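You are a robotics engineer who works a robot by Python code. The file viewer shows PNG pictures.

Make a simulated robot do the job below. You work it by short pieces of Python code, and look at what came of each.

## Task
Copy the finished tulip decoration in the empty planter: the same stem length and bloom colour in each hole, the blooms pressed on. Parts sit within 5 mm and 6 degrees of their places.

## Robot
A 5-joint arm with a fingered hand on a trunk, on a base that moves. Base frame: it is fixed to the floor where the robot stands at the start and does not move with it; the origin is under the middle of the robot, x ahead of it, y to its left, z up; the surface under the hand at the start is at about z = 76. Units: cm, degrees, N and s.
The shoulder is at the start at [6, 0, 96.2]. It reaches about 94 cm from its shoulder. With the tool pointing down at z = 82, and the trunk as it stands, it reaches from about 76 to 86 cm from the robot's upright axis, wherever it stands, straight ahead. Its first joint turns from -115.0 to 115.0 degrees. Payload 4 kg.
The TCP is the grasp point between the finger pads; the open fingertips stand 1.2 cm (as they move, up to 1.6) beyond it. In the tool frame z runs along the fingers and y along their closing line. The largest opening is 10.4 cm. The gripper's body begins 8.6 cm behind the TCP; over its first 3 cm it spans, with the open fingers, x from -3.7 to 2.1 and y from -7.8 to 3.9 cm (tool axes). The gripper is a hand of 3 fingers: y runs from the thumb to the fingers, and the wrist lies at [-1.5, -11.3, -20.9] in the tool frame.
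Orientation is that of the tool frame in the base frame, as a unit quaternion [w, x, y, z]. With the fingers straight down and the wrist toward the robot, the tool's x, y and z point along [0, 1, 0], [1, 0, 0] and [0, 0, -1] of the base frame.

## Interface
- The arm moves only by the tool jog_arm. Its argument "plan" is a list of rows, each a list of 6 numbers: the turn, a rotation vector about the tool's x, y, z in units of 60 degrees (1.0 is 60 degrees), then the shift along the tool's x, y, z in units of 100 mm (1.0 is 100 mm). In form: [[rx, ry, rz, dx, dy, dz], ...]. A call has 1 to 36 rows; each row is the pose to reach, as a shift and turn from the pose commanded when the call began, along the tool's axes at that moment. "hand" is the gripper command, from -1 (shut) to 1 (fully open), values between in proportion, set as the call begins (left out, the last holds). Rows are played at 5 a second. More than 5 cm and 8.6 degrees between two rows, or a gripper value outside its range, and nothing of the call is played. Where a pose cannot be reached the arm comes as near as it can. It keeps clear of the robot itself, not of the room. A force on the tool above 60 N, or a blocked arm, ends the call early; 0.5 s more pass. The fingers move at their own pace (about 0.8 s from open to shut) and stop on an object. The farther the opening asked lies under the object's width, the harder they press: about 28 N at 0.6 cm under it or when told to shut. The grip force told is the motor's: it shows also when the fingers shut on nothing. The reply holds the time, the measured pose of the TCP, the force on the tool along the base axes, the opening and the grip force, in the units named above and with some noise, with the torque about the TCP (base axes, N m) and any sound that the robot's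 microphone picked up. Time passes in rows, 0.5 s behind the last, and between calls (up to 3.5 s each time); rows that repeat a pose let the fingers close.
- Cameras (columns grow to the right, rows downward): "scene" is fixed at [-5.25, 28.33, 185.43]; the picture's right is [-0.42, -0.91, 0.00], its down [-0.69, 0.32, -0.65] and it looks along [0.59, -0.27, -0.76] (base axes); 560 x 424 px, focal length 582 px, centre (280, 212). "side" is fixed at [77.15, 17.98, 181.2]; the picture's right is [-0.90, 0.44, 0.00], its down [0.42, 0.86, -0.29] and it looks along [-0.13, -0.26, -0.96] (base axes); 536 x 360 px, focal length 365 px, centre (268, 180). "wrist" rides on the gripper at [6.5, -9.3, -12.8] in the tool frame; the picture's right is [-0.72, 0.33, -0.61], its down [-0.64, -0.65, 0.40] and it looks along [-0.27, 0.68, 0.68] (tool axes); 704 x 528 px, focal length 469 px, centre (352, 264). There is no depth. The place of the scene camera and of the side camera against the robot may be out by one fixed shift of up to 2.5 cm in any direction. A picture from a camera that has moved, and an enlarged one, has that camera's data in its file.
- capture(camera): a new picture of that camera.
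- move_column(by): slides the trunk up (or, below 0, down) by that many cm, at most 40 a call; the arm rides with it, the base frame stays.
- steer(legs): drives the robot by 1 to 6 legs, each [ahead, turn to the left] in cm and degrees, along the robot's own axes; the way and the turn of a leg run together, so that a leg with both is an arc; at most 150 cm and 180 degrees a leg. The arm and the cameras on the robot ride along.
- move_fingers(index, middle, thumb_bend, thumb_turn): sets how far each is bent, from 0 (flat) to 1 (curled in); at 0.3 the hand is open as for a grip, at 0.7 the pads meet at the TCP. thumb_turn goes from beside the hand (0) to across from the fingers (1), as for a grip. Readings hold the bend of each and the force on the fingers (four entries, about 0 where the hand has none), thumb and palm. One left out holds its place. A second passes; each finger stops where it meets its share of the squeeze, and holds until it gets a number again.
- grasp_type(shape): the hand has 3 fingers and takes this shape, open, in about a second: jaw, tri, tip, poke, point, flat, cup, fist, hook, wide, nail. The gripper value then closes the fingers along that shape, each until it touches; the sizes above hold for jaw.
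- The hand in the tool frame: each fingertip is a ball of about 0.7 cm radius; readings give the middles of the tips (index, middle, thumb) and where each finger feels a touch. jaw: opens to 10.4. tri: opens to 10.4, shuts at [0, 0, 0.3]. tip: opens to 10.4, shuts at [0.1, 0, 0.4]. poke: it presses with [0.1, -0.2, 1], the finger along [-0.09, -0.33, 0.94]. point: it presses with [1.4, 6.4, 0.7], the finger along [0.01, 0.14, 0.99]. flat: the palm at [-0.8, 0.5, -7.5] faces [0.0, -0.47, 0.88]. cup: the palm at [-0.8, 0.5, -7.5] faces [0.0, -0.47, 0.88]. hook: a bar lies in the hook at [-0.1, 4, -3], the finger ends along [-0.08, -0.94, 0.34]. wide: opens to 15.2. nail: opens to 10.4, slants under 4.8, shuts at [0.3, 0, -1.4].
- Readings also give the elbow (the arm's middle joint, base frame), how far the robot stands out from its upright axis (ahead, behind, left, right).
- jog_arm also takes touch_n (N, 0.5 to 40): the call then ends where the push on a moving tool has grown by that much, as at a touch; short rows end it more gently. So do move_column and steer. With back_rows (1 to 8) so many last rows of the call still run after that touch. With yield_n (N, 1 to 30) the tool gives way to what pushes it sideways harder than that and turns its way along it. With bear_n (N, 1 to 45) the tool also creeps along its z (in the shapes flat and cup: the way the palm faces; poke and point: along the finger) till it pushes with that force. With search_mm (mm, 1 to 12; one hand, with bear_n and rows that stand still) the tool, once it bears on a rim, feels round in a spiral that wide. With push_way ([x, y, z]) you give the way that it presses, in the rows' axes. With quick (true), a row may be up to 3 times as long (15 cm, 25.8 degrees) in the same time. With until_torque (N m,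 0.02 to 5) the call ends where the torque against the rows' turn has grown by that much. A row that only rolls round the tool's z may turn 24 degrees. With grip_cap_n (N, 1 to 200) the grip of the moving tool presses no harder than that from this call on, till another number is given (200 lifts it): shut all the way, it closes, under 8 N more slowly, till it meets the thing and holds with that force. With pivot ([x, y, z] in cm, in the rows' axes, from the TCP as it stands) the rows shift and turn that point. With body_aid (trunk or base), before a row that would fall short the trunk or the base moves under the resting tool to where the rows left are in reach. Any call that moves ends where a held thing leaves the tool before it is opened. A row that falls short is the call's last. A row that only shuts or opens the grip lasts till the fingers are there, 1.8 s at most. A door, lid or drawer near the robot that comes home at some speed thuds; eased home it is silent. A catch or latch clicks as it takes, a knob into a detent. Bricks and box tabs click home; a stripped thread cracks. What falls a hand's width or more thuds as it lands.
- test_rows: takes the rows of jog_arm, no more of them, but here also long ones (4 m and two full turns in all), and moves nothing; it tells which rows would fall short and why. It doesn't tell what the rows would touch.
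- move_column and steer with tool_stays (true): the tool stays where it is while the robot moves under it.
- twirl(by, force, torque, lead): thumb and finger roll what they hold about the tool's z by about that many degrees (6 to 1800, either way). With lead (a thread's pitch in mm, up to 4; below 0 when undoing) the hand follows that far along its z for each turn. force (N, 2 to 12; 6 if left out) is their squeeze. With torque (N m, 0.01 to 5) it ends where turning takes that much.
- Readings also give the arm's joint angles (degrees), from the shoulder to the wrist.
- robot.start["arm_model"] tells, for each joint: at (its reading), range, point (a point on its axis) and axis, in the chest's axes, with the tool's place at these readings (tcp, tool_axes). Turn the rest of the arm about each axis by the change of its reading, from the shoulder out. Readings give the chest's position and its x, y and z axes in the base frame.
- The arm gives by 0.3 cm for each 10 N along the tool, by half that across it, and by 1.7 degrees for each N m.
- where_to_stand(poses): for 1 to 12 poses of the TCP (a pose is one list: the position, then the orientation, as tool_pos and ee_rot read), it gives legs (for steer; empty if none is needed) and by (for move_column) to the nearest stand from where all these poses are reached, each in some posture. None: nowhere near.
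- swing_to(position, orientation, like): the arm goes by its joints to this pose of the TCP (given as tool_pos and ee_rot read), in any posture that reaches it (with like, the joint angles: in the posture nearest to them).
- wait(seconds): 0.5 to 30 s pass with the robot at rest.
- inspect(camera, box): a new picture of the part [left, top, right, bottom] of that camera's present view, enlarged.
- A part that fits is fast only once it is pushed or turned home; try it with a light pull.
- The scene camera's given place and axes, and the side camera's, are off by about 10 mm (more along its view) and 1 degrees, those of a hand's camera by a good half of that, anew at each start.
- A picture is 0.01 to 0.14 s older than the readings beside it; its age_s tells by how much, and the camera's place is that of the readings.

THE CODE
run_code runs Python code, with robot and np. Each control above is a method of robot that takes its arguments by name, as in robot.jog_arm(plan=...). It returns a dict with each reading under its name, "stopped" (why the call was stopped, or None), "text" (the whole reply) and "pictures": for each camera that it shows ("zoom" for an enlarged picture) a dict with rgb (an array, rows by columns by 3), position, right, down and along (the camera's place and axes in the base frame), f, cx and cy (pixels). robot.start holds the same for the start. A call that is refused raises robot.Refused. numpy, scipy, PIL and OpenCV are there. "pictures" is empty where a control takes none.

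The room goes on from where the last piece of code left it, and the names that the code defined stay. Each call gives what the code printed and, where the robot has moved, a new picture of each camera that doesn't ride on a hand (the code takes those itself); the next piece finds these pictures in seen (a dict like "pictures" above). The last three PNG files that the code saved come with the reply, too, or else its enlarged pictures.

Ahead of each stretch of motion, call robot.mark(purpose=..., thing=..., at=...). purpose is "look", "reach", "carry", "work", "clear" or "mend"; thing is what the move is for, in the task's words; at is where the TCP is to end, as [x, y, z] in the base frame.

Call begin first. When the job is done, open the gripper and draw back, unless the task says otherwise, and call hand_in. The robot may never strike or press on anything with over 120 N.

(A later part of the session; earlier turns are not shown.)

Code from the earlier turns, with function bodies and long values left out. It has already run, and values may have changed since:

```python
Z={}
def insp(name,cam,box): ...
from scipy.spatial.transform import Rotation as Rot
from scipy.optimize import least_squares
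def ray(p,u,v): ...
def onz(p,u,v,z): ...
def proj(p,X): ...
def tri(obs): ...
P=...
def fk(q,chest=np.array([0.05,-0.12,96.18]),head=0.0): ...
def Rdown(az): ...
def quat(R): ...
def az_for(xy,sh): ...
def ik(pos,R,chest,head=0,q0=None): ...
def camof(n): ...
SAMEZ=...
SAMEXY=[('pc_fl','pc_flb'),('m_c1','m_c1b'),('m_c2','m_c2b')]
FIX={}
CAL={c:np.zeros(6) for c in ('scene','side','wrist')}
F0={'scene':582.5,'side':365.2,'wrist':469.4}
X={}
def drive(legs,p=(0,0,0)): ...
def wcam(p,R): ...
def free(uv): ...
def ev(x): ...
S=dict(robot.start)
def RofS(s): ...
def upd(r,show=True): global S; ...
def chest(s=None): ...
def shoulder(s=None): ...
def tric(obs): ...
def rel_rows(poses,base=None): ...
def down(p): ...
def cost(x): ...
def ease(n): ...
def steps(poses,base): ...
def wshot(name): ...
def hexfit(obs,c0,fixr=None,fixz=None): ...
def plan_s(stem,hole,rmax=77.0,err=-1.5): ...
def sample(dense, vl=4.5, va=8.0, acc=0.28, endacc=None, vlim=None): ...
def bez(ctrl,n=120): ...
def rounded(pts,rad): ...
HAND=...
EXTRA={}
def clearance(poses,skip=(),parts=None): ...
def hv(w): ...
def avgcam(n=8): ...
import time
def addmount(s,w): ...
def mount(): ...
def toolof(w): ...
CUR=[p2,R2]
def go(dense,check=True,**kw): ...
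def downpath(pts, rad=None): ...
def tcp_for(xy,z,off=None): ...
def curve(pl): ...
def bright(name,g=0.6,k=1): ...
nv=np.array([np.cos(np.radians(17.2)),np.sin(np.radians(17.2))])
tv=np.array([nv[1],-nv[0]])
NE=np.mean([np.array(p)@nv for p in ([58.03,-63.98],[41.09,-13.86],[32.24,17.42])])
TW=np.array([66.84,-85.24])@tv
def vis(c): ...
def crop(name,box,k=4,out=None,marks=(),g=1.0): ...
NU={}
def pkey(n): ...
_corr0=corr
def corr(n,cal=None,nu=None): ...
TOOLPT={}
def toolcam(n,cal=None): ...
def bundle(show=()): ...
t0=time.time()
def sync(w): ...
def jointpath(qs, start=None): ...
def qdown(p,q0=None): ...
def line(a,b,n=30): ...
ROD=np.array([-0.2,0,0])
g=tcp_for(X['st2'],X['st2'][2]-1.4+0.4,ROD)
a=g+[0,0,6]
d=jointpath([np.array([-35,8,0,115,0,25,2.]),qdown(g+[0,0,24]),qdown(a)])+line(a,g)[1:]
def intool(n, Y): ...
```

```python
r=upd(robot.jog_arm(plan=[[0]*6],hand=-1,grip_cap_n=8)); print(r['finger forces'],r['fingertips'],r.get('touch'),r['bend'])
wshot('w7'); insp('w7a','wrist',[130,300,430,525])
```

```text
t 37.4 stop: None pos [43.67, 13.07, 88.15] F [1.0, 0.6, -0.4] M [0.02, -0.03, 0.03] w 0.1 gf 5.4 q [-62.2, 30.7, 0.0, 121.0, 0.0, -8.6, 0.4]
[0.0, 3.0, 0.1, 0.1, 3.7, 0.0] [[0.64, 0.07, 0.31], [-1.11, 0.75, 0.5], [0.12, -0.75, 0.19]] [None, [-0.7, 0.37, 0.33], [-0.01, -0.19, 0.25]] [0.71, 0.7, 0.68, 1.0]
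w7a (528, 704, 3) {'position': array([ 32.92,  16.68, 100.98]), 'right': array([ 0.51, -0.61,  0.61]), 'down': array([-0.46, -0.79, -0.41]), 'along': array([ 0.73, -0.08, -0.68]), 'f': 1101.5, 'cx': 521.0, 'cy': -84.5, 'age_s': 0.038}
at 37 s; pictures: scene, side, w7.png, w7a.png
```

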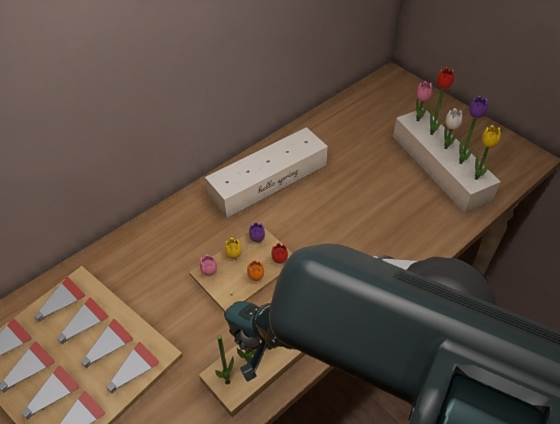

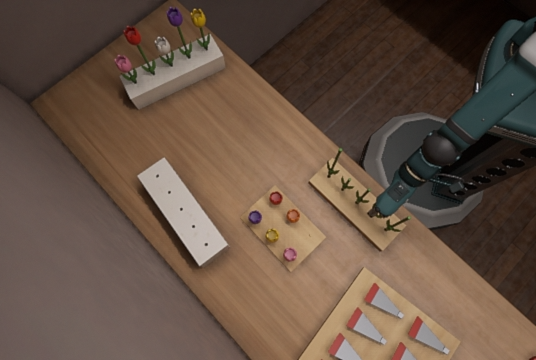

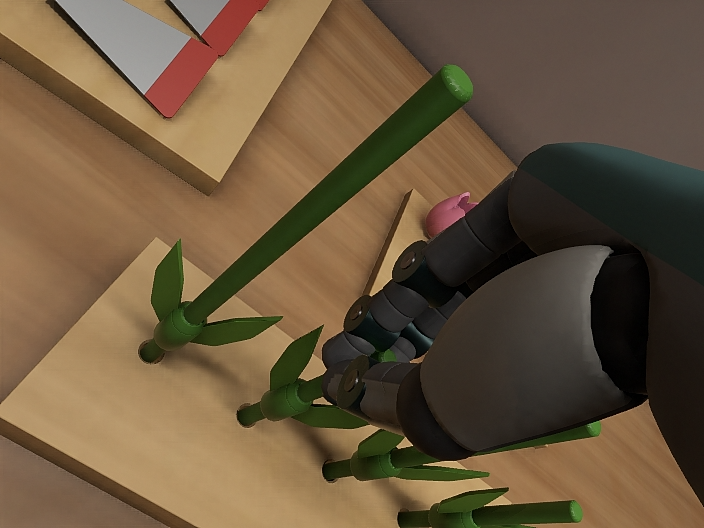

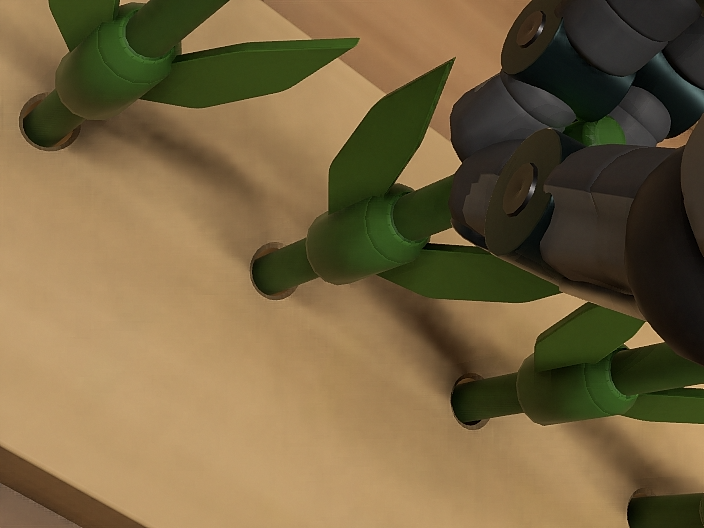

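```python
for n,uv in (('w6a',(424,88)),('w7a',(455,57))):
    Y=onz(corr(n),*uv,X['l2a'][2]); d_=Y-X['st2']; print(Y,np.hypot(*d_[:2]),np.degrees(np.arctan2(d_[1],d_[0]))-90)
print(X['l2a'],X['l2b'])
print(intool('w7a',onz(corr('w7a'),606,138,X['st2'][2])))
```

```text
[43.13 14.78 87.54] 2.1054856699909785 16.538761942777725
[43.96 14.73 87.54] 1.9854070028430477 -6.603287141540733
[43.13 14.78 87.54] [44.35 10.79 87.56]
[-0.4   0.19 -1.06]
at 37 s; pictures: none, as the robot has not moved
```

```python
sync(Z['w7'])
def hdir(): h=np.radians(chest()[1]); return np.array([np.cos(h),np.sin(h),0])
def predrive(xy,z,off,D):
    # TCP place now from which a straight roll of D ends over xy
    sh=shoulder()+D*hdir(); p=np.r_[xy[:2],z]
    for i in range(3): o=Rdown(az_for(p,sh))@off; p=np.r_[np.array(xy[:2])-o[:2],z]
    return p-D*hdir(),p
D=33.3; a,b=predrive(X['h3'],96.8,np.array([-0.3,0.1,0]),D); print(a,b)
robot.mark(purpose='carry',thing='short stem',at=[b[0].round(1),b[1].round(1),90.6])
c0=CUR[0].copy()
d=downpath([np.r_[c0[:2],97.0],a],[(4.8,9)]); print(clearance(d,skip=['st2']))
r=go(d,vlim=lambda p: 2.2 if p[2]<c0[2]+3 else 5); print(r['finger forces'],r['fingertips'],r.get('touch'))
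if r['stopped'] is None:
    r=upd(robot.steer(legs=[[D,0]])); print(r['finger forces'],r['fingertips'],r.get('touch'),chest(),shoulder())
    wshot('w8'); addmount(S,Z['w8']); print(toolof(Z['w8'])[0]); insp('w8a','wrist',[130,300,430,525]); insp('s8a','scene',[225,95,318,190])
```

```text
[67.08 12.43 96.8 ] [ 89.99 -11.74  96.8 ]
[(2.4, 'st1', 'palm'), (3.3, 'st3', 'palm'), (9.0, 'st4', 'fing')]
rows 11
t 40.1 stop: None pos [67.17, 12.54, 96.84] F [0.2, 0.8, 0.8] M [0.01, 0.0, 0.01] w 0.0 gf 3.9 q [-57.1, 52.7, 0.0, 61.4, 0.0, 28.6, -0.1]
[0.1, 3.7, 0.0, 0.0, 4.2, 0.1] [[0.62, -0.1, 0.3], [-1.12, 0.72, 0.5], [0.05, -0.82, 0.34]] [None, [-0.7, 0.31, 0.45], [-0.1, -0.27, 0.4]]
t 42.5 stop: None pos [89.75, -11.11, 96.8] F [-0.1, 0.1, 0.0] M [-0.04, 0.02, 0.0] w 0.0 gf 3.6 q [-57.1, 52.7, 0.0, 61.5, 0.0, 28.5, -0.1]
[0.1, 3.5, 0.0, 0.1, 4.3, 0.0] [[0.62, -0.1, 0.3], [-1.1, 0.68, 0.4], [0.05, -0.82, 0.34]] [None, [-0.76, 0.27, 0.42], [-0.15, -0.35, 0.36]] (array([ 12.51, -21.94, 111.11]), np.float64(-46.519479381949196)) [ 16.64 -26.29 111.11]
[ 89.69 -11.16  96.82]
w8a (528, 704, 3) {'position': array([ 79.25,  -6.56, 109.57]), 'right': array([ 0.45, -0.65,  0.62]), 'down': array([-0.52, -0.75, -0.41]), 'along': array([ 0.73, -0.14, -0.67]), 'f': 1101.5, 'cx': 521.0, 'cy': -84.5, 'age_s': 0.051}
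s8a (424, 560, 3) {'position': array([ -5.25,  28.33, 185.43]), 'right': array([-0.42, -0.91,  0.  ]), 'down': array([-0.69,  0.32, -0.65]), 'along': array([ 0.59, -0.27, -0.76]), 'f': 2599.6, 'cx': 317.9, 'cy': 522.2, 'age_s': 0.036}
at 42 s; pictures: scene, side, w8.png, w8a.png, s8a.png
```

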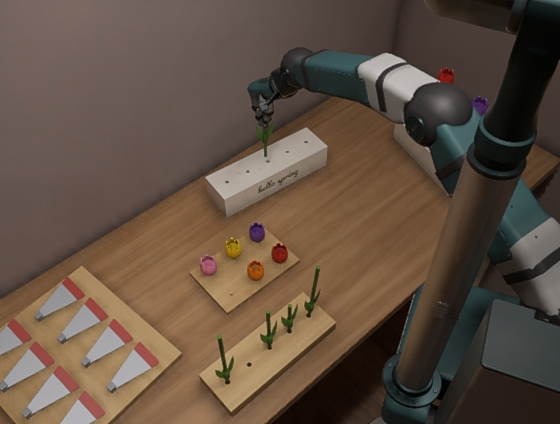

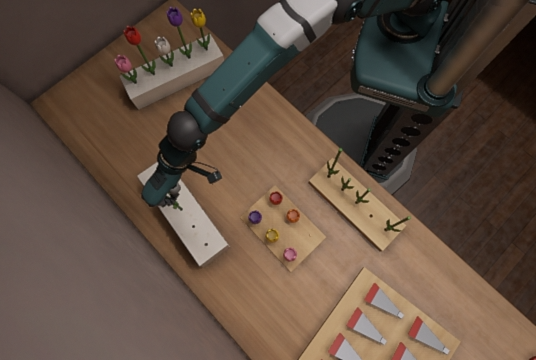

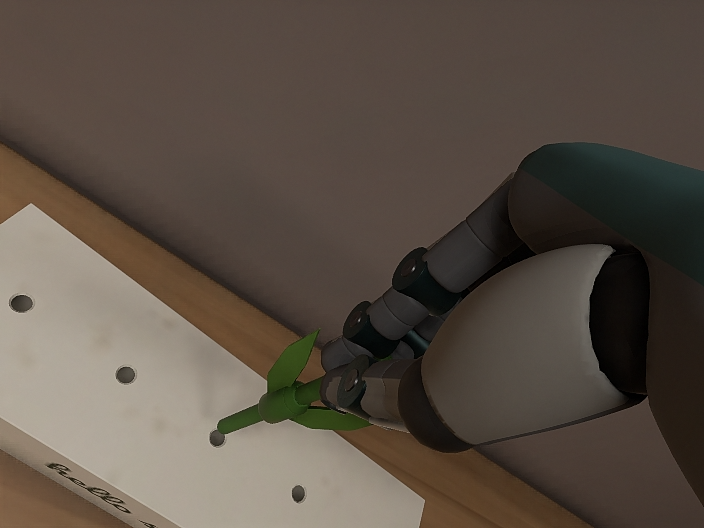

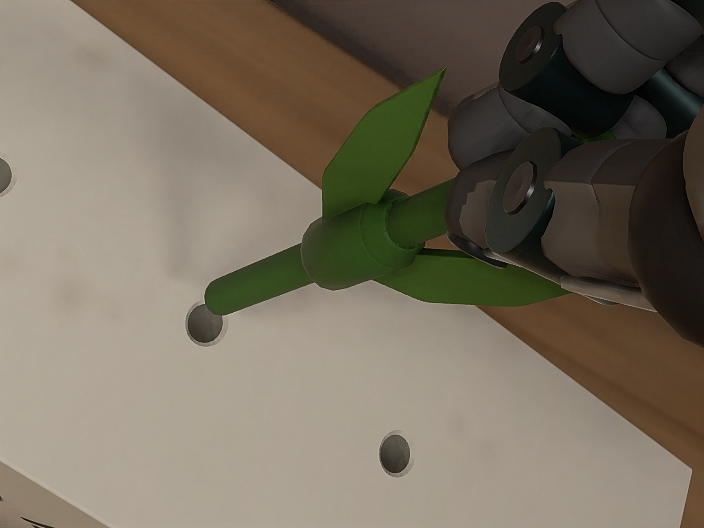

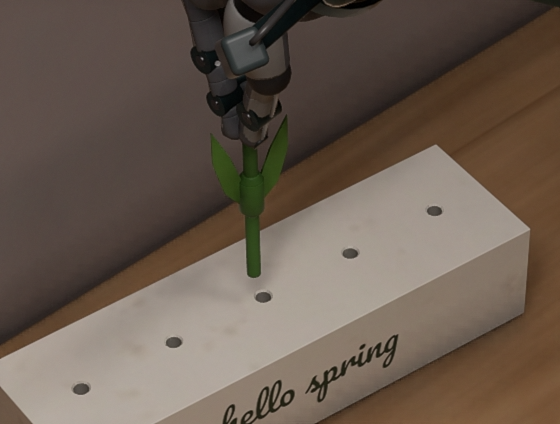

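```python
P['h1']+=[('w8',21.5,303)]; P['h2']+=[('w8',126,375)]; P['h3']+=[('w8a',207,324)]; P['h4']+=[('w8a',396.5,454)]; P['pc_bl']+=[('w8',31,203)]; P['pc_br']+=[('w8a',692,469)]
bundle(['h1','h2','h3','h4','h5','st3','st4','t_fl'])
insp('w8b','wrist',[180,395,280,470]); insp('s8b','scene',[245,135,290,170]); insp('d8b','side',[150,185,210,225])
```

```text
tip fi2 [-2.56  1.15]
  tip fm2 [2.89 0.52]
  tip fi6 [-0.18 -3.79]
  tip fm6 [-0.7   1.91]
rms 0.44722479723567465 [ 0.05 -0.42 -0.09 -0.3  -0.24  0.55] [array([-0.08, -0.05,  0.03, -0.03,  0.05,  0.01]), array([-0.03, -0.01,  0.01,  0.04, -0.02, -0.01]), array([ 0.05,  0.01, -0.01,  0.  , -0.01,  0.02]), array([-0.02,  0.01,  0.  ,  0.01,  0.03,  0.01]), array([ 0.04,  0.03, -0.01, -0.01,  0.01,  0.01]), array([ 0.02,  0.02, -0.02,  0.02, -0.01, -0.02])]
h1 [87.9  -0.27 82.94]
h2 [89.01 -6.2  82.94]
h3 [ 90.13 -12.12  82.94]
h4 [ 91.24 -18.    82.94]
h5 [ 92.32 -23.9   82.94]
st3 [45.4   7.59 93.13]
st4 [46.99  2.43 89.11]
t_fl [57.5  12.09 77.16]
w8b (528, 704, 3) {'position': array([ 79.25,  -6.56, 109.57]), 'right': array([ 0.45, -0.65,  0.62]), 'down': array([-0.52, -0.75, -0.41]), 'along': array([ 0.73, -0.14, -0.67]), 'f': 3304.5, 'cx': 1210.9, 'cy': -922.2, 'age_s': 0.051}
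s8b (424, 560, 3) {'position': array([ -5.25,  28.33, 185.43]), 'right': array([-0.42, -0.91,  0.  ]), 'down': array([-0.69,  0.32, -0.65]), 'along': array([ 0.59, -0.27, -0.76]), 'f': 7056.2, 'cx': 431.4, 'cy': 932.8, 'age_s': 0.036}
d8b (360, 536, 3) {'position': array([ 77.15,  17.98, 181.2 ]), 'right': array([-0.9 ,  0.44,  0.  ]), 'down': array([ 0.42,  0.86, -0.29]), 'along': array([-0.13, -0.26, -0.96]), 'f': 3262.3, 'cx': 1054.1, 'cy': -43.3, 'age_s': 0.054}
at 42 s; pictures: w8b.png, s8b.png, d8b.png
```

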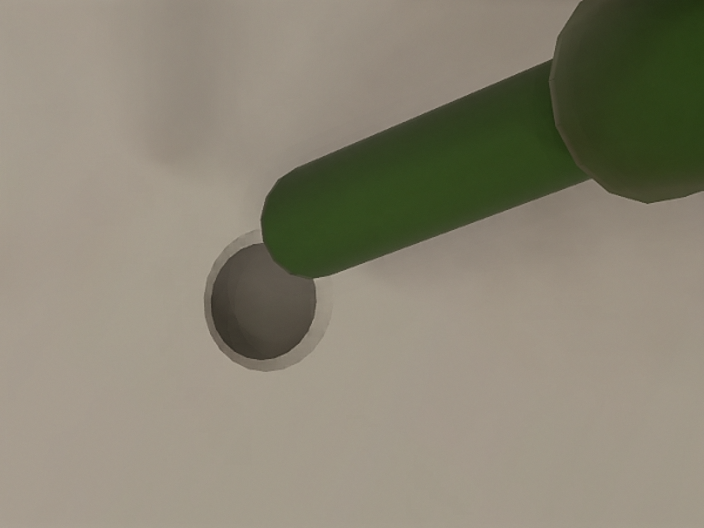

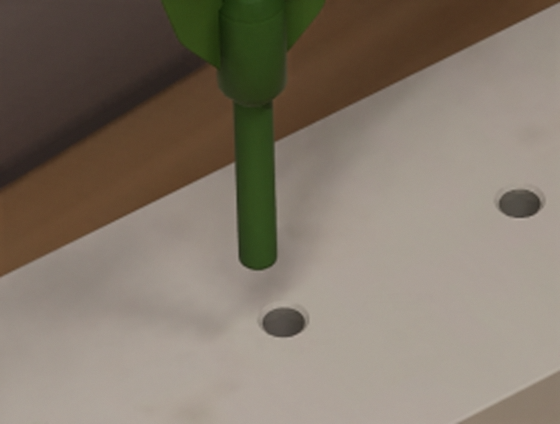

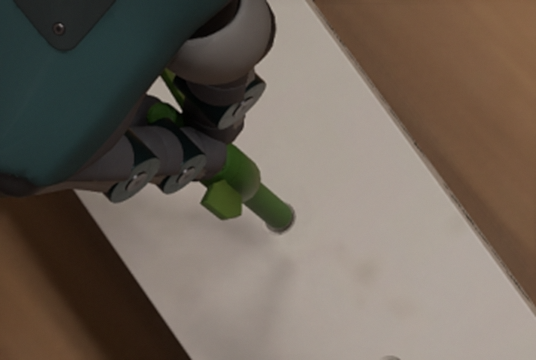

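```python
def dtri(obs,ref):
    # obs: (picture, uv of the point, uv of the reference point)
    return tric([(n,*(np.array(a)-np.array(b)+proj(corr(n),ref))) for n,a,b in obs])
E,e=dtri([('w8b',(312,222),(269,300)),('s8b',(257.5,256),(284,320)),('d8b',(281,215),(280,219))],X['h3']); print(E,e,E-X['h3'],intool('w8',E))
Cc,e=tric([('w8a',412,222),('s8a',251,176)]); print(Cc,e,intool('w8',Cc))
L_,e=tric([('w8a',446,68),('s8a',211,134)]); print(L_,e)
```

```text
[ 89.75 -11.44  85.41] [0.01, 0.01, 0.02] [-0.38  0.68  2.47] [-0.28 -0.08 11.39]
[ 90.5  -11.82  91.82] [0.03, 0.03] [-0.8   0.63  4.99]
[90.3  -9.54 95.79] [0.01, 0.01]
at 42 s; pictures: none, as the robot has not moved
```

```python
sync(Z['w8']); c0=CUR[0].copy(); dl=X['h3']-E; R_=CUR[1]
p1=c0+[dl[0],dl[1],-1.2]; p2_=c0+[dl[0],dl[1],dl[2]-0.5]; p3=c0+[dl[0],dl[1],dl[2]-4.4]+R_@[0.08,-0.15,0]
d=downpath([p1,p2_,p3],[0.5,0.3])
r=go(d,vl=0.5,acc=1,touch_n=2.5); print(r['text'])
wshot('w9'); print(toolof(Z['w9'])[0]); insp('w9a','wrist',[130,300,430,525]); insp('s9a','scene',[225,105,318,190])
```

```text
rows 15
t 46.2 stop: stopped in row 15: the force on the tool changed by as much as was asked; the commanded pose now lies on the row's line, as far along as the tool got pos [89.78, -11.8, 90.35] F [0.1, 0.1, 0.3] M [-0.04, -0.02, 0.01] w 0.0 gf 4.7 q [-56.5, 58.0, 0.0, 62.3, 0.0, 22.4, -0.2]
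clock: 46.2
tool_pos: [89.78, -11.8, 90.35]
ee_rot: [0.003, 0.642, 0.767, 0.001]
ft_force: [0.1, 0.1, 0.3]
moment: [-0.04, -0.02, 0.01]
grip_width: 0.0
grip_force: 4.7
shape: jaw
bend: [0.71, 0.7, 0.7, 1.0]
finger forces: [1.5, 3.1, 0.0, 0.0, 4.4, 0.1]
fingertips: [[0.62, -0.1, 0.3], [-1.14, 0.57, 0.45], [-0.04, -0.67, 0.3]]
touch: [[0.12, 0.36, -1.22], [-0.73, 0.43, 0.43], [0.06, -0.17, 0.33]]
joint angles: [-56.5, 58.0, 0.0, 62.3, 0.0, 22.4, -0.2]
elbow: [46.93, -21.0, 126.04]
joints allow a turn about the tool's z of: [0.0, 0.0]
trunk travel left (down, up): [-62.5, 36.5]
robot x, y, heading: [12.66, -21.88, -46.5]
stands out: [50.3, 28.6, 67.5, 32.6]
chest position: [12.48, -21.9, 111.11]
chest axes: [[0.6881, -0.7256, -0.0001], [0.7256, 0.6881, -0.0003], [0.0003, 0.0001, 1.0]]
stopped in row 15: the force on the tool changed by as much as was asked; the commanded pose now lies on the row's line, as far along as the tool got
[ 89.99 -11.81  90.46]
w9a (528, 704, 3) {'position': array([ 79.62,  -7.08, 103.21]), 'right': array([ 0.44, -0.65,  0.62]), 'down': array([-0.53, -0.75, -0.41]), 'along': array([ 0.72, -0.15, -0.67]), 'f': 1101.5, 'cx': 521.0, 'cy': -84.5, 'age_s': 0.046}
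s9a (424, 560, 3) {'position': array([ -5.25,  28.33, 185.43]), 'right': array([-0.42, -0.91,  0.  ]), 'down': array([-0.69,  0.32, -0.65]), 'along': array([ 0.59, -0.27, -0.76]), 'f': 2905.5, 'cx': 322.4, 'cy': 533.7, 'age_s': 0.032}
at 46 s; pictures: scene, side, w9.png, w9a.png, s9a.png
```

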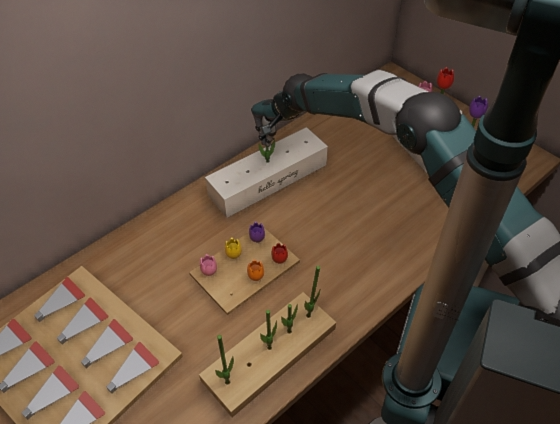

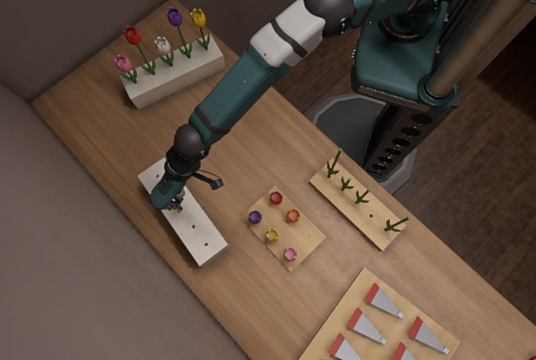

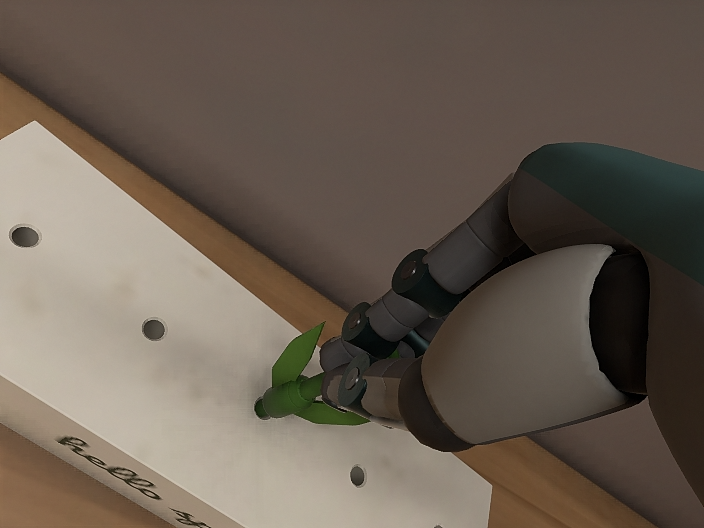

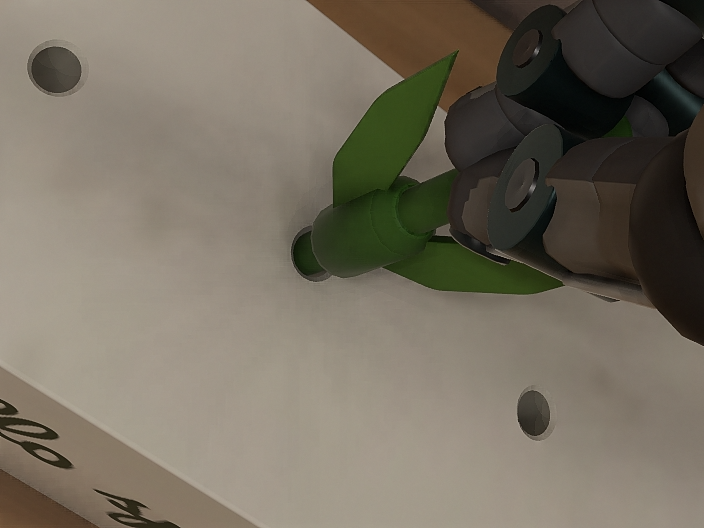

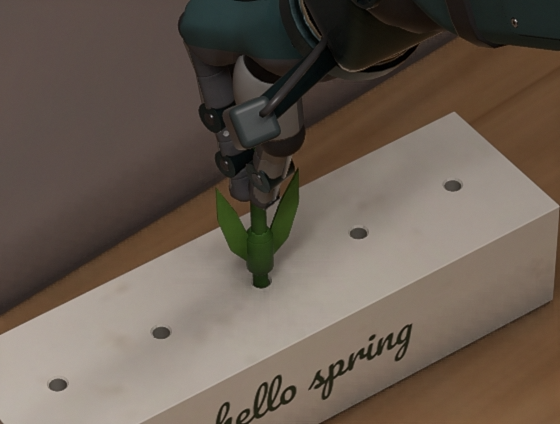

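```python
def leafinfo(obs,h):
    Y,e=tric(obs); d_=Y-X[h]; print('leaf height',round(d_[2],2),'r',round(np.hypot(*d_[:2]),2),'dir',round((np.degrees(np.arctan2(d_[1],d_[0])))%180-90,1),e); return Y
leafinfo([('w9a',459,50),('s9a',216,188)],'h3')
a_=tric([('s_m1',41,143),('d_m1',191,251)])[0]; b_=tric([('s_m1',101,204),('d_m1',269,214)])[0]; print(a_-X['m_h2'],b_-X['m_h2'])
print(np.degrees(np.arctan2(*(X['h1']-X['h5'])[1::-1]))-90)
Z['d9']=seen['side']
cq,hq=chest()
for uv in [(352,70),(357,88),(368,94),(430,110),(462,108),(358,50)]:
    Y=onz(corr('d9'),*uv,97); print(Y,Y[:2]@nv,Rot.from_euler('z',-hq,degrees=True).apply(Y-cq))
insp('d9b','side',[300,0,536,220])
```

```text
leaf height 6.2 r 2.13 dir -31.4 [0.05, 0.05]
[2.03 0.19 6.91] [-2.08 -0.07  6.74]
10.590416644858053
[ 33.95 -21.78  97.  ] 25.989290032663817 [ 14.68  15.66 -14.11]
[ 35.52 -16.61  97.  ] 29.016476904838996 [ 12.01  20.36 -14.11]
[ 33.91 -13.84  97.  ] 28.298402042423827 [  8.89  21.1  -14.11]
[22.39 -2.85 97.  ] 20.544771147833853 [ -7.01  20.3  -14.11]
[14.91  0.35 97.  ] 14.346932337501316 [-14.48  17.08 -14.11]
[ 29.41 -26.31  97.  ] 20.313224375721546 [ 14.85   9.25 -14.11]
d9b (360, 536, 3) {'position': array([ 77.15,  17.98, 181.2 ]), 'right': array([-0.9 ,  0.44,  0.  ]), 'down': array([ 0.42,  0.86, -0.29]), 'along': array([-0.13, -0.26, -0.96]), 'f': 597.6, 'cx': 97.5, 'cy': 294.5, 'age_s': 0.05}
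at 46 s; pictures: d9b.png
```

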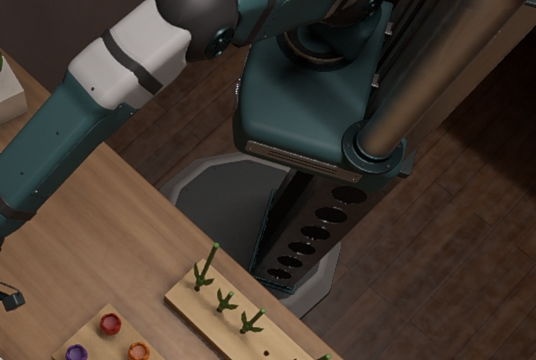

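```python
sync(Z['w9'])
robot.mark(purpose='work',thing='short stem',at=CUR[0].round(1).tolist())
r=upd(robot.grasp_type(shape='tip')); print(r['fingertips'],r['bend'])
wshot('w10'); insp('w10a','wrist',[130,300,430,525]); insp('d10a','side',[150,185,210,225])
```

```text
t 47.1 stop: None pos [89.79, -11.76, 90.38] F [0.0, 0.1, 0.5] M [-0.03, 0.02, -0.02] w 9.42 gf 0.1 q [-56.6, 58.0, 0.0, 62.3, 0.0, 22.4, -0.1]
[[0.2, 5.51, 0.39], [-0.97, -0.32, -4.44], [-0.02, -5.46, 0.3]] [0.33, 0.91, 0.32, 0.98]
w10a (528, 704, 3) {'position': array([ 79.62,  -7.04, 103.24]), 'right': array([ 0.44, -0.65,  0.62]), 'down': array([-0.53, -0.75, -0.41]), 'along': array([ 0.72, -0.14, -0.67]), 'f': 1101.5, 'cx': 521.0, 'cy': -84.5, 'age_s': 0.045}
d10a (360, 536, 3) {'position': array([ 77.15,  17.98, 181.2 ]), 'right': array([-0.9 ,  0.44,  0.  ]), 'down': array([ 0.42,  0.86, -0.29]), 'along': array([-0.13, -0.26, -0.96]), 'f': 3262.3, 'cx': 1054.1, 'cy': -43.3, 'age_s': 0.032}
at 49 s; pictures: scene, side, w10.png, w10a.png, d10a.png
```

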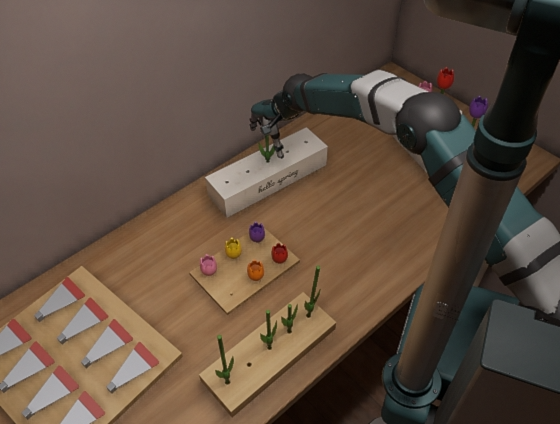

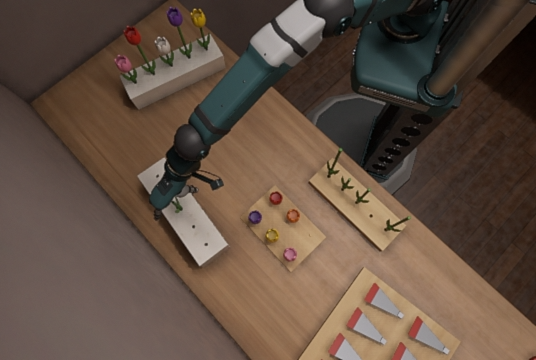

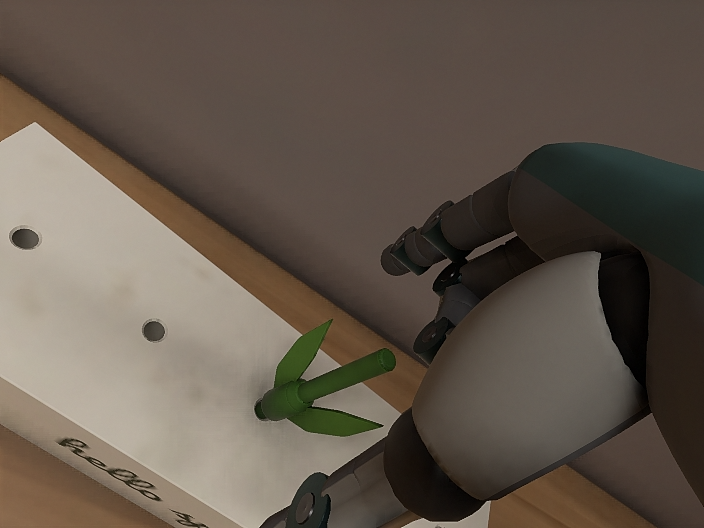

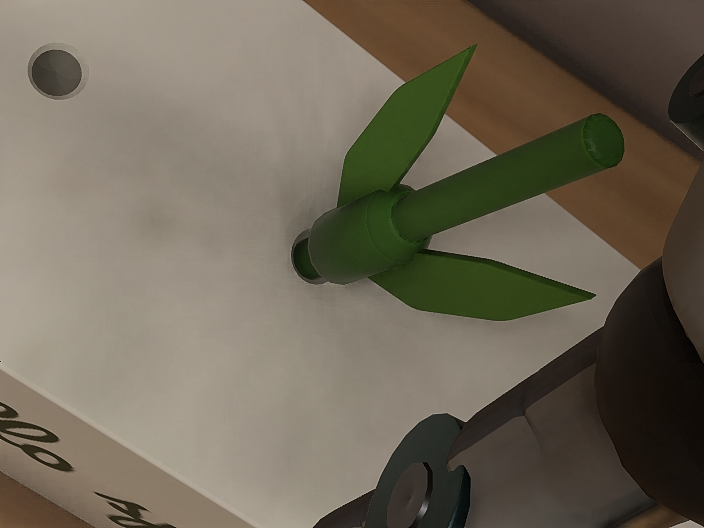

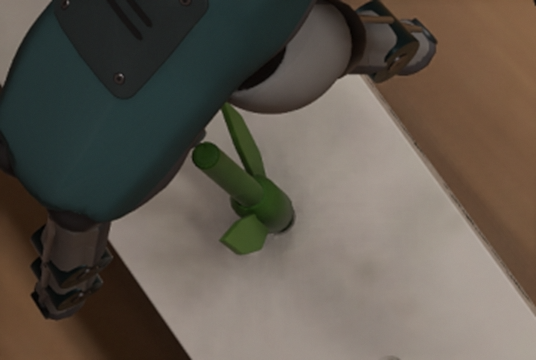

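```python
addmount(S,Z['w10'])
Tp,e=tric([('w10a',603,141),('d10a',206,155)]); print(Tp,Tp-X['h3'],e,intool('w10',Tp))
La=leafinfo([('w10a',477,44),('d10a',220,241)],'h3')
Lb=onz(corr('w10a'),596,296,La[2]); print(La-Lb,np.linalg.norm(La-Lb),np.degrees(np.arctan2(*(La-Lb)[1::-1]))-90)
```

```text
[ 90.18 -12.08  91.55] [0.04 0.04 8.61] [0.02, 0.02] [-0.34  0.14 -1.07]
leaf height 6.98 r 2.15 dir -24.2 [0.04, 0.04]
[1.55 3.92 0.  ] 4.212242010268729 -21.587331370367835
at 49 s; pictures: none, as the robot has not moved
```

```python
sync(Z['w10']); d=downpath([CUR[0]+CUR[1]@np.array([-0.42,0.12,0])])
r=go(d,hand=hv(2.4)); print(r['fingertips'])
r=upd(robot.twirl(by=-33,force=4)); print(r['text'])
wshot('w11'); insp('w11a','wrist',[130,300,430,525]); insp('d11a','side',[150,185,210,225])
```

```text
rows 1
t 51.8 stop: None pos [90.05, -12.18, 90.44] F [0.7, 0.4, 1.2] M [-0.01, 0.0, -0.01] w 6.63 gf 0.1 q [-56.3, 58.4, 0.0, 61.4, 0.0, 23.3, 0.2]
[[0.02, 3.95, 0.43], [-0.85, -0.23, -4.71], [0.03, -4.02, 0.29]]
t 63.8 stop: None pos [90.03, -12.19, 90.41] F [0.6, 0.2, -1.4] M [0.0, 0.0, 0.01] w 1.01 gf 0.1 q [-56.3, 58.4, 0.0, 61.4, 0.0, 23.3, 0.2]
clock: 63.8
tool_pos: [90.03, -12.19, 90.41]
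ee_rot: [-0.001, 0.646, 0.764, 0.0]
ft_force: [0.6, 0.2, -1.4]
mean force: [0.62, 0.12, -0.14]
moment: [0.0, 0.0, 0.01]
grip_width: 1.01
grip_force: 0.1
shape: tip
bend: [0.65, 0.94, 0.64, 1.0]
finger forces: [0.1, 0.1, 0.0, 0.0, 0.0, 0.1]
fingertips: [[0.12, 1.22, 0.49], [-0.93, -0.28, -4.76], [-0.01, -1.71, 0.25]]
joint angles: [-56.3, 58.4, 0.0, 61.4, 0.0, 23.3, 0.2]
elbow: [46.84, -21.15, 125.98]
trunk travel left (down, up): [-62.5, 36.5]
robot x, y, heading: [12.66, -21.88, -46.5]
stands out: [50.5, 28.6, 67.3, 32.6]
chest position: [12.47, -21.9, 111.11]
chest axes: [[0.6881, -0.7256, 0.0], [0.7256, 0.6881, -0.0003], [0.0002, 0.0002, 1.0]]
fingers rolled: -33.0
strokes: 4
w11a (528, 704, 3) {'position': array([ 79.82,  -7.31, 103.24]), 'right': array([ 0.44, -0.66,  0.61]), 'down': array([-0.54, -0.74, -0.4 ]), 'along': array([ 0.72, -0.15, -0.68]), 'f': 1101.5, 'cx': 521.0, 'cy': -84.5, 'age_s': 0.025}
d11a (360, 536, 3) {'position': array([ 77.15,  17.98, 181.2 ]), 'right': array([-0.9 ,  0.44,  0.  ]), 'down': array([ 0.42,  0.86, -0.29]), 'along': array([-0.13, -0.26, -0.96]), 'f': 3262.3, 'cx': 1054.1, 'cy': -43.3, 'age_s': 0.029}
at 64 s; pictures: scene, side, w11.png, w11a.png, d11a.png
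```

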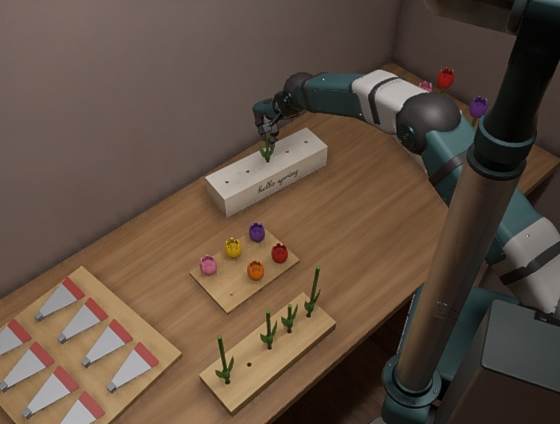

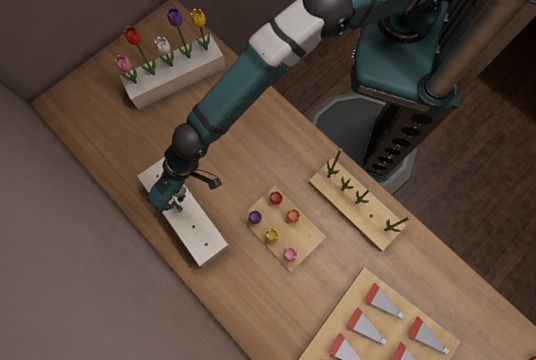

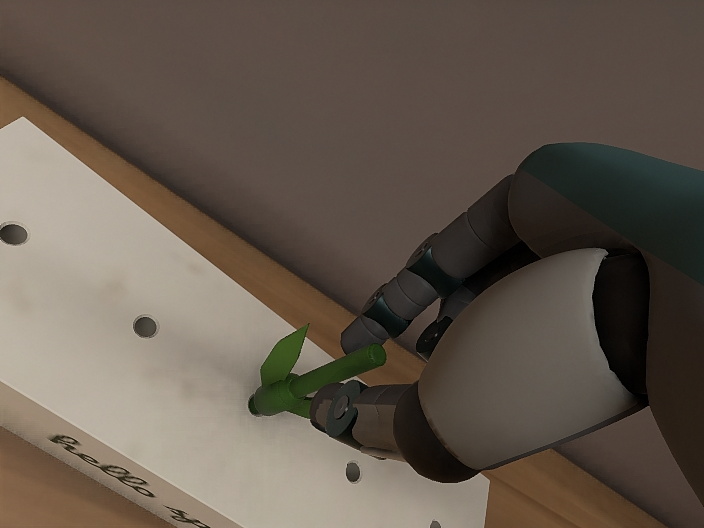

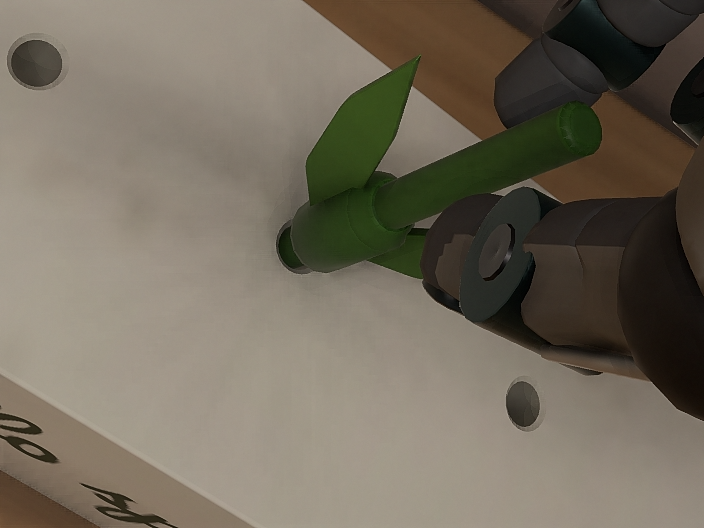

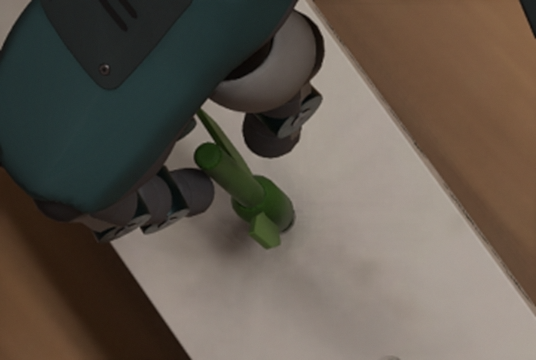

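```python
addmount(S,Z['w11'])
Tp,e=tric([('w11a',580,128),('d11a',208,155)]); print(Tp,Tp-X['h3'],e,intool('w11',Tp))
La=leafinfo([('w11a',420,56),('d11a',249,232)],'h3')
d_=onz(corr('w11a'),420,56,X['h3'][2]+6.98)-Tp; print(np.hypot(*d_[:2]),np.degrees(np.arctan2(d_[1],d_[0]))-90)
```

```text
[ 90.16 -12.09  91.35] [0.02 0.02 8.41] [0.01, 0.01] [ 0.    0.13 -0.96]
leaf height 6.78 r 2.11 dir -1.9 [0.03, 0.03]
2.1596532965149198 3.1234798231761687
at 64 s; pictures: none, as the robot has not moved
```

```python
r=upd(robot.twirl(by=-13,force=4)); print(r['text'].split('\n')[-2:])
wshot('w12'); insp('w12a','wrist',[130,300,430,525]); insp('d12a','side',[150,185,210,225])
```

```text
t 70.7 stop: None pos [90.04, -12.19, 90.41] F [-0.7, 0.1, -0.4] M [-0.02, 0.01, 0.01] w 1.19 gf 0.1 q [-56.3, 58.4, 0.0, 61.4, 0.0, 23.3, 0.2]
['fingers rolled: -17.0', 'strokes: 2']
w12a (528, 704, 3) {'position': array([ 79.82,  -7.3 , 103.24]), 'right': array([ 0.44, -0.66,  0.61]), 'down': array([-0.54, -0.74, -0.4 ]), 'along': array([ 0.72, -0.15, -0.68]), 'f': 1101.5, 'cx': 521.0, 'cy': -84.5, 'age_s': 0.022}
d12a (360, 536, 3) {'position': array([ 77.15,  17.98, 181.2 ]), 'right': array([-0.9 ,  0.44,  0.  ]), 'down': array([ 0.42,  0.86, -0.29]), 'along': array([-0.13, -0.26, -0.96]), 'f': 3262.3, 'cx': 1054.1, 'cy': -43.3, 'age_s': 0.026}
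at 71 s; pictures: scene, side, w12.png, w12a.png, d12a.png
```

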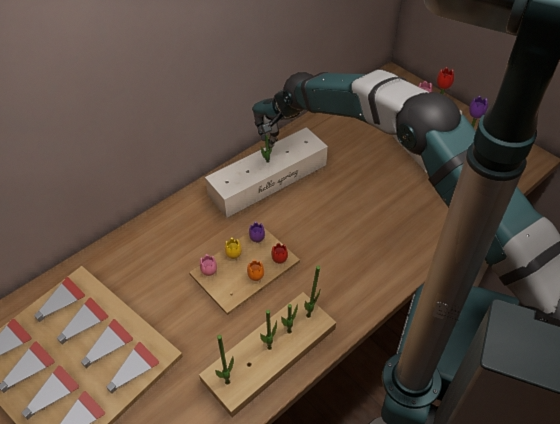

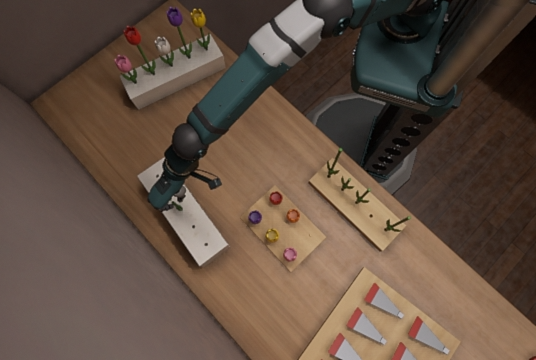

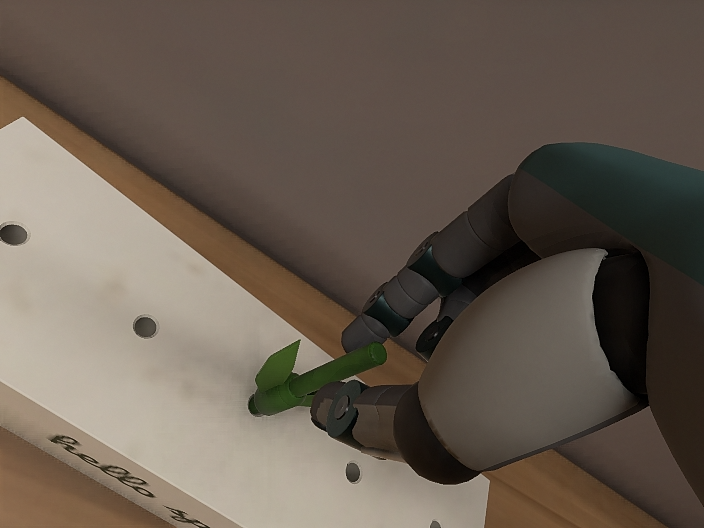

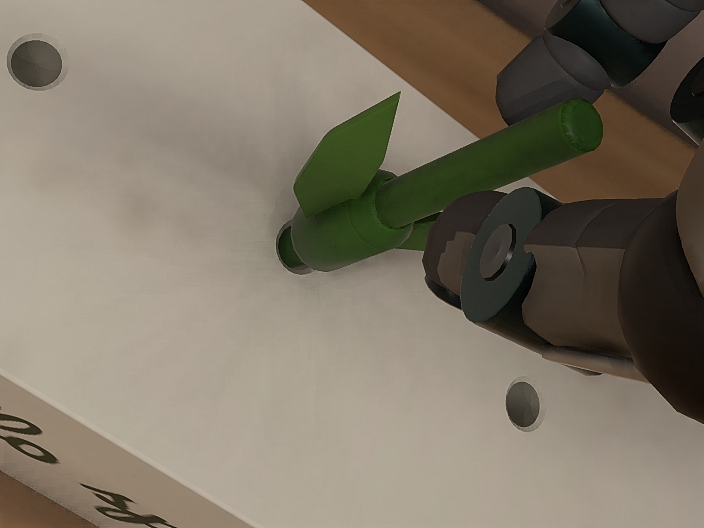

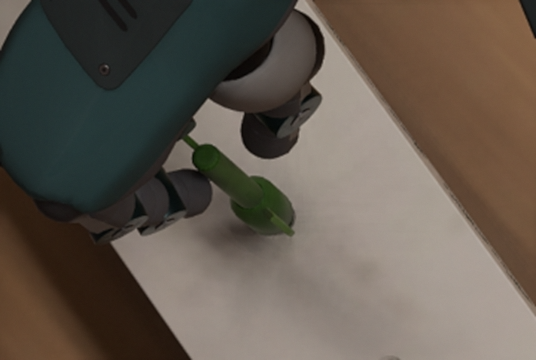

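```python
Tp,e=tric([('w12a',582,125),('d12a',206,158)]); print(Tp,Tp-X['h3'],e,intool('w12',Tp))
d_=onz(corr('w12a'),401,91,X['h3'][2]+6.8)-Tp; print(np.hypot(*d_[:2]),np.degrees(np.arctan2(d_[1],d_[0]))-90)
a_=onz(corr('d12a'),293,235,X['h3'][2]+4.6); b_=onz(corr('d12a'),182,136,X['h3'][2]+4.6); print(np.degrees(np.arctan2(*(a_-b_)[1::-1]))-90)
C=corr('w5a'); a_=onz(C,411,279,1.85); b_=onz(C,280,257,1.85); print(a_,b_)
```

```text
[ 90.24 -12.07  91.33] [0.11 0.05 8.38] [0.02, 0.02] [-0.    0.21 -0.94]
2.1273878515008615 20.4969520661341
22.55388979282567
[ 77.12 -39.98   1.85] [ 78.04 -35.41   1.85]
at 71 s; pictures: none, as the robot has not moved
```

```python
r=upd(robot.twirl(by=7,force=4)); print(r['text'].split('\n')[-2:])
wshot('w13'); insp('w13a','wrist',[130,300,430,525]); insp('d13a','side',[150,185,210,225])
```

```text
t 75.8 stop: None pos [90.05, -12.21, 90.42] F [0.1, -0.7, 0.3] M [0.02, -0.02, -0.01] w 1.04 gf 0.1 q [-56.2, 58.4, 0.0, 61.4, 0.0, 23.3, 0.2]
['fingers rolled: 6.0', 'strokes: 1']
w13a (528, 704, 3) {'position': array([ 79.83,  -7.32, 103.25]), 'right': array([ 0.44, -0.66,  0.61]), 'down': array([-0.54, -0.74, -0.4 ]), 'along': array([ 0.72, -0.15, -0.68]), 'f': 1101.5, 'cx': 521.0, 'cy': -84.5, 'age_s': 0.038}
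d13a (360, 536, 3) {'position': array([ 77.15,  17.98, 181.2 ]), 'right': array([-0.9 ,  0.44,  0.  ]), 'down': array([ 0.42,  0.86, -0.29]), 'along': array([-0.13, -0.26, -0.96]), 'f': 3262.3, 'cx': 1054.1, 'cy': -43.3, 'age_s': 0.041}
at 76 s; pictures: scene, side, w13.png, w13a.png, d13a.png
```

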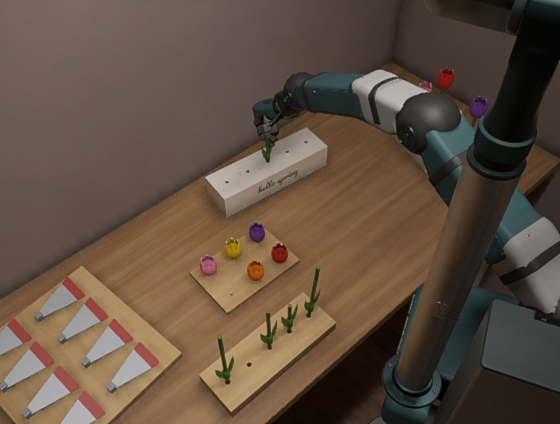

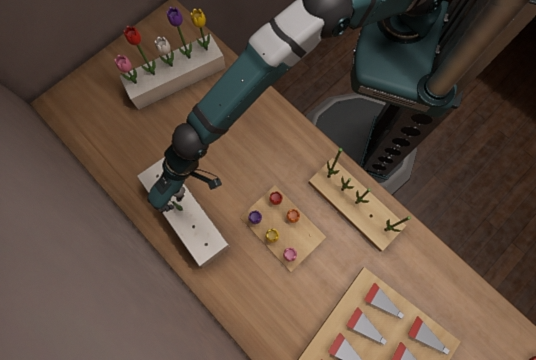

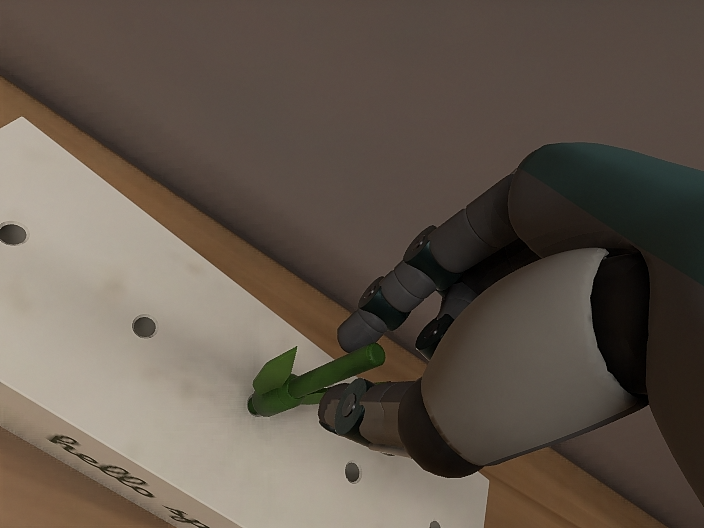

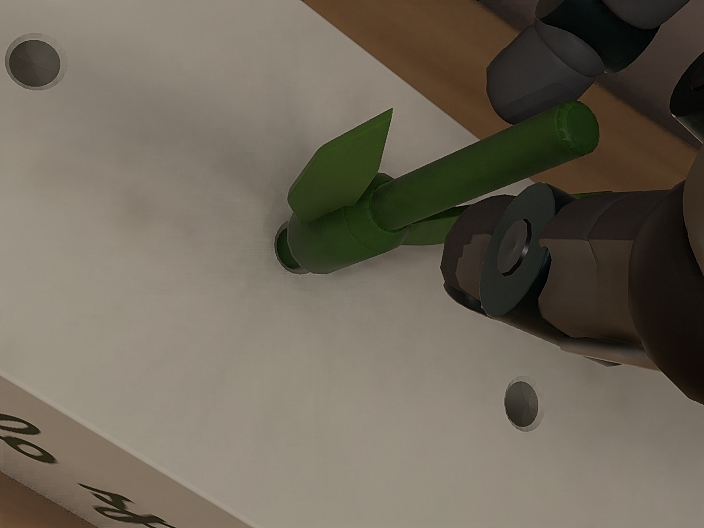

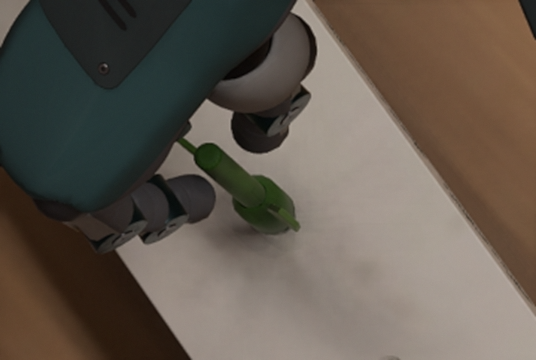

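```python
addmount(S,Z['w13']); sync(Z['w13'])
X['top3']=tric([('w13a',578,128),('d13a',208,156)])[0]; print(X['top3']-X['h3'])
def armballs(q,ch,hd):
    p,R,pts=fk(q,ch,hd); B=[(pts[1]+(pts[3]-pts[1])*f,7.5) for f in np.linspace(0,1,6)]+[(pts[3]+(pts[5]-pts[3])*f,6.0) for f in np.linspace(0.15,1,6)]
    return B+[(p+R@np.array(c),r) for c,r in (([6.5,-9.3,-12.8],3),([-1.5,-6,-14],4.5),([0,5,-1],2.5),([0,-5,-1],2.5),([0,0,-7],5))]
def tableclear(q,ch,hd,zlo=64):
    m=99
    for c,r in armballs(q,ch,hd):
        m=min(m,np.hypot(max(0,NE-c[:2]@nv),max(0,zlo-c[2],c[2]-76.4))-r,TW-c[:2]@tv-r)
    return m
ch,hd=chest()
qs=np.array([8,22,0,122,0,-1,0.]); print(fk(qs,ch,hd)[0],min(tableclear(qs,ch-[0,0,k],hd) for k in range(0,56,4)))
c0=CUR[0].copy(); a=c0+[0,0,4]
d=downpath([a]); CUR0=list(CUR); CUR[:]=d[-1]
q1=qdown(a+[0,0,10],S['joint angles']); q2=np.array([-30,15,0,105,0,23,0.])
d2=jointpath([q1,q2,qs]); CUR[:]=CUR0
EXTRA['model_y']=(np.array([63.2,-55.4]),99.5,2.0); EXTRA['model_p']=(np.array([69.2,-55.2]),103,2.0)
d=d+d2[1:]; print(clearance(d),min(p[2] for p,R in d2))
robot.mark(purpose='mend',thing='white bloom',at=[77.5,-38,2.1])
go(d,vlim=lambda p: 2.5 if p[2]<c0[2]+2.5 and p[0]>85 else 5)
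print(chest())
```

```text
[0.04 0.03 8.38]
[ 47.65 -67.24  93.77] 3.9793405384282607
[(-1.6, 'model_p', 'fing'), (-0.8, 'model_y', 'thumb1'), (28.9, 'st5', 'cam')] 93.76947122396041
rows 22
t 80.7 stop: None pos [47.85, -67.14, 93.93] F [-0.1, -0.6, -1.2] M [-0.01, -0.02, -0.03] w 1.17 gf 0.1 q [7.9, 22.1, 0.0, 121.7, 0.0, -0.6, -0.1]
(array([ 12.46, -21.91, 111.11]), np.float64(-46.519479381949196))
at 81 s; pictures: scene, side
```

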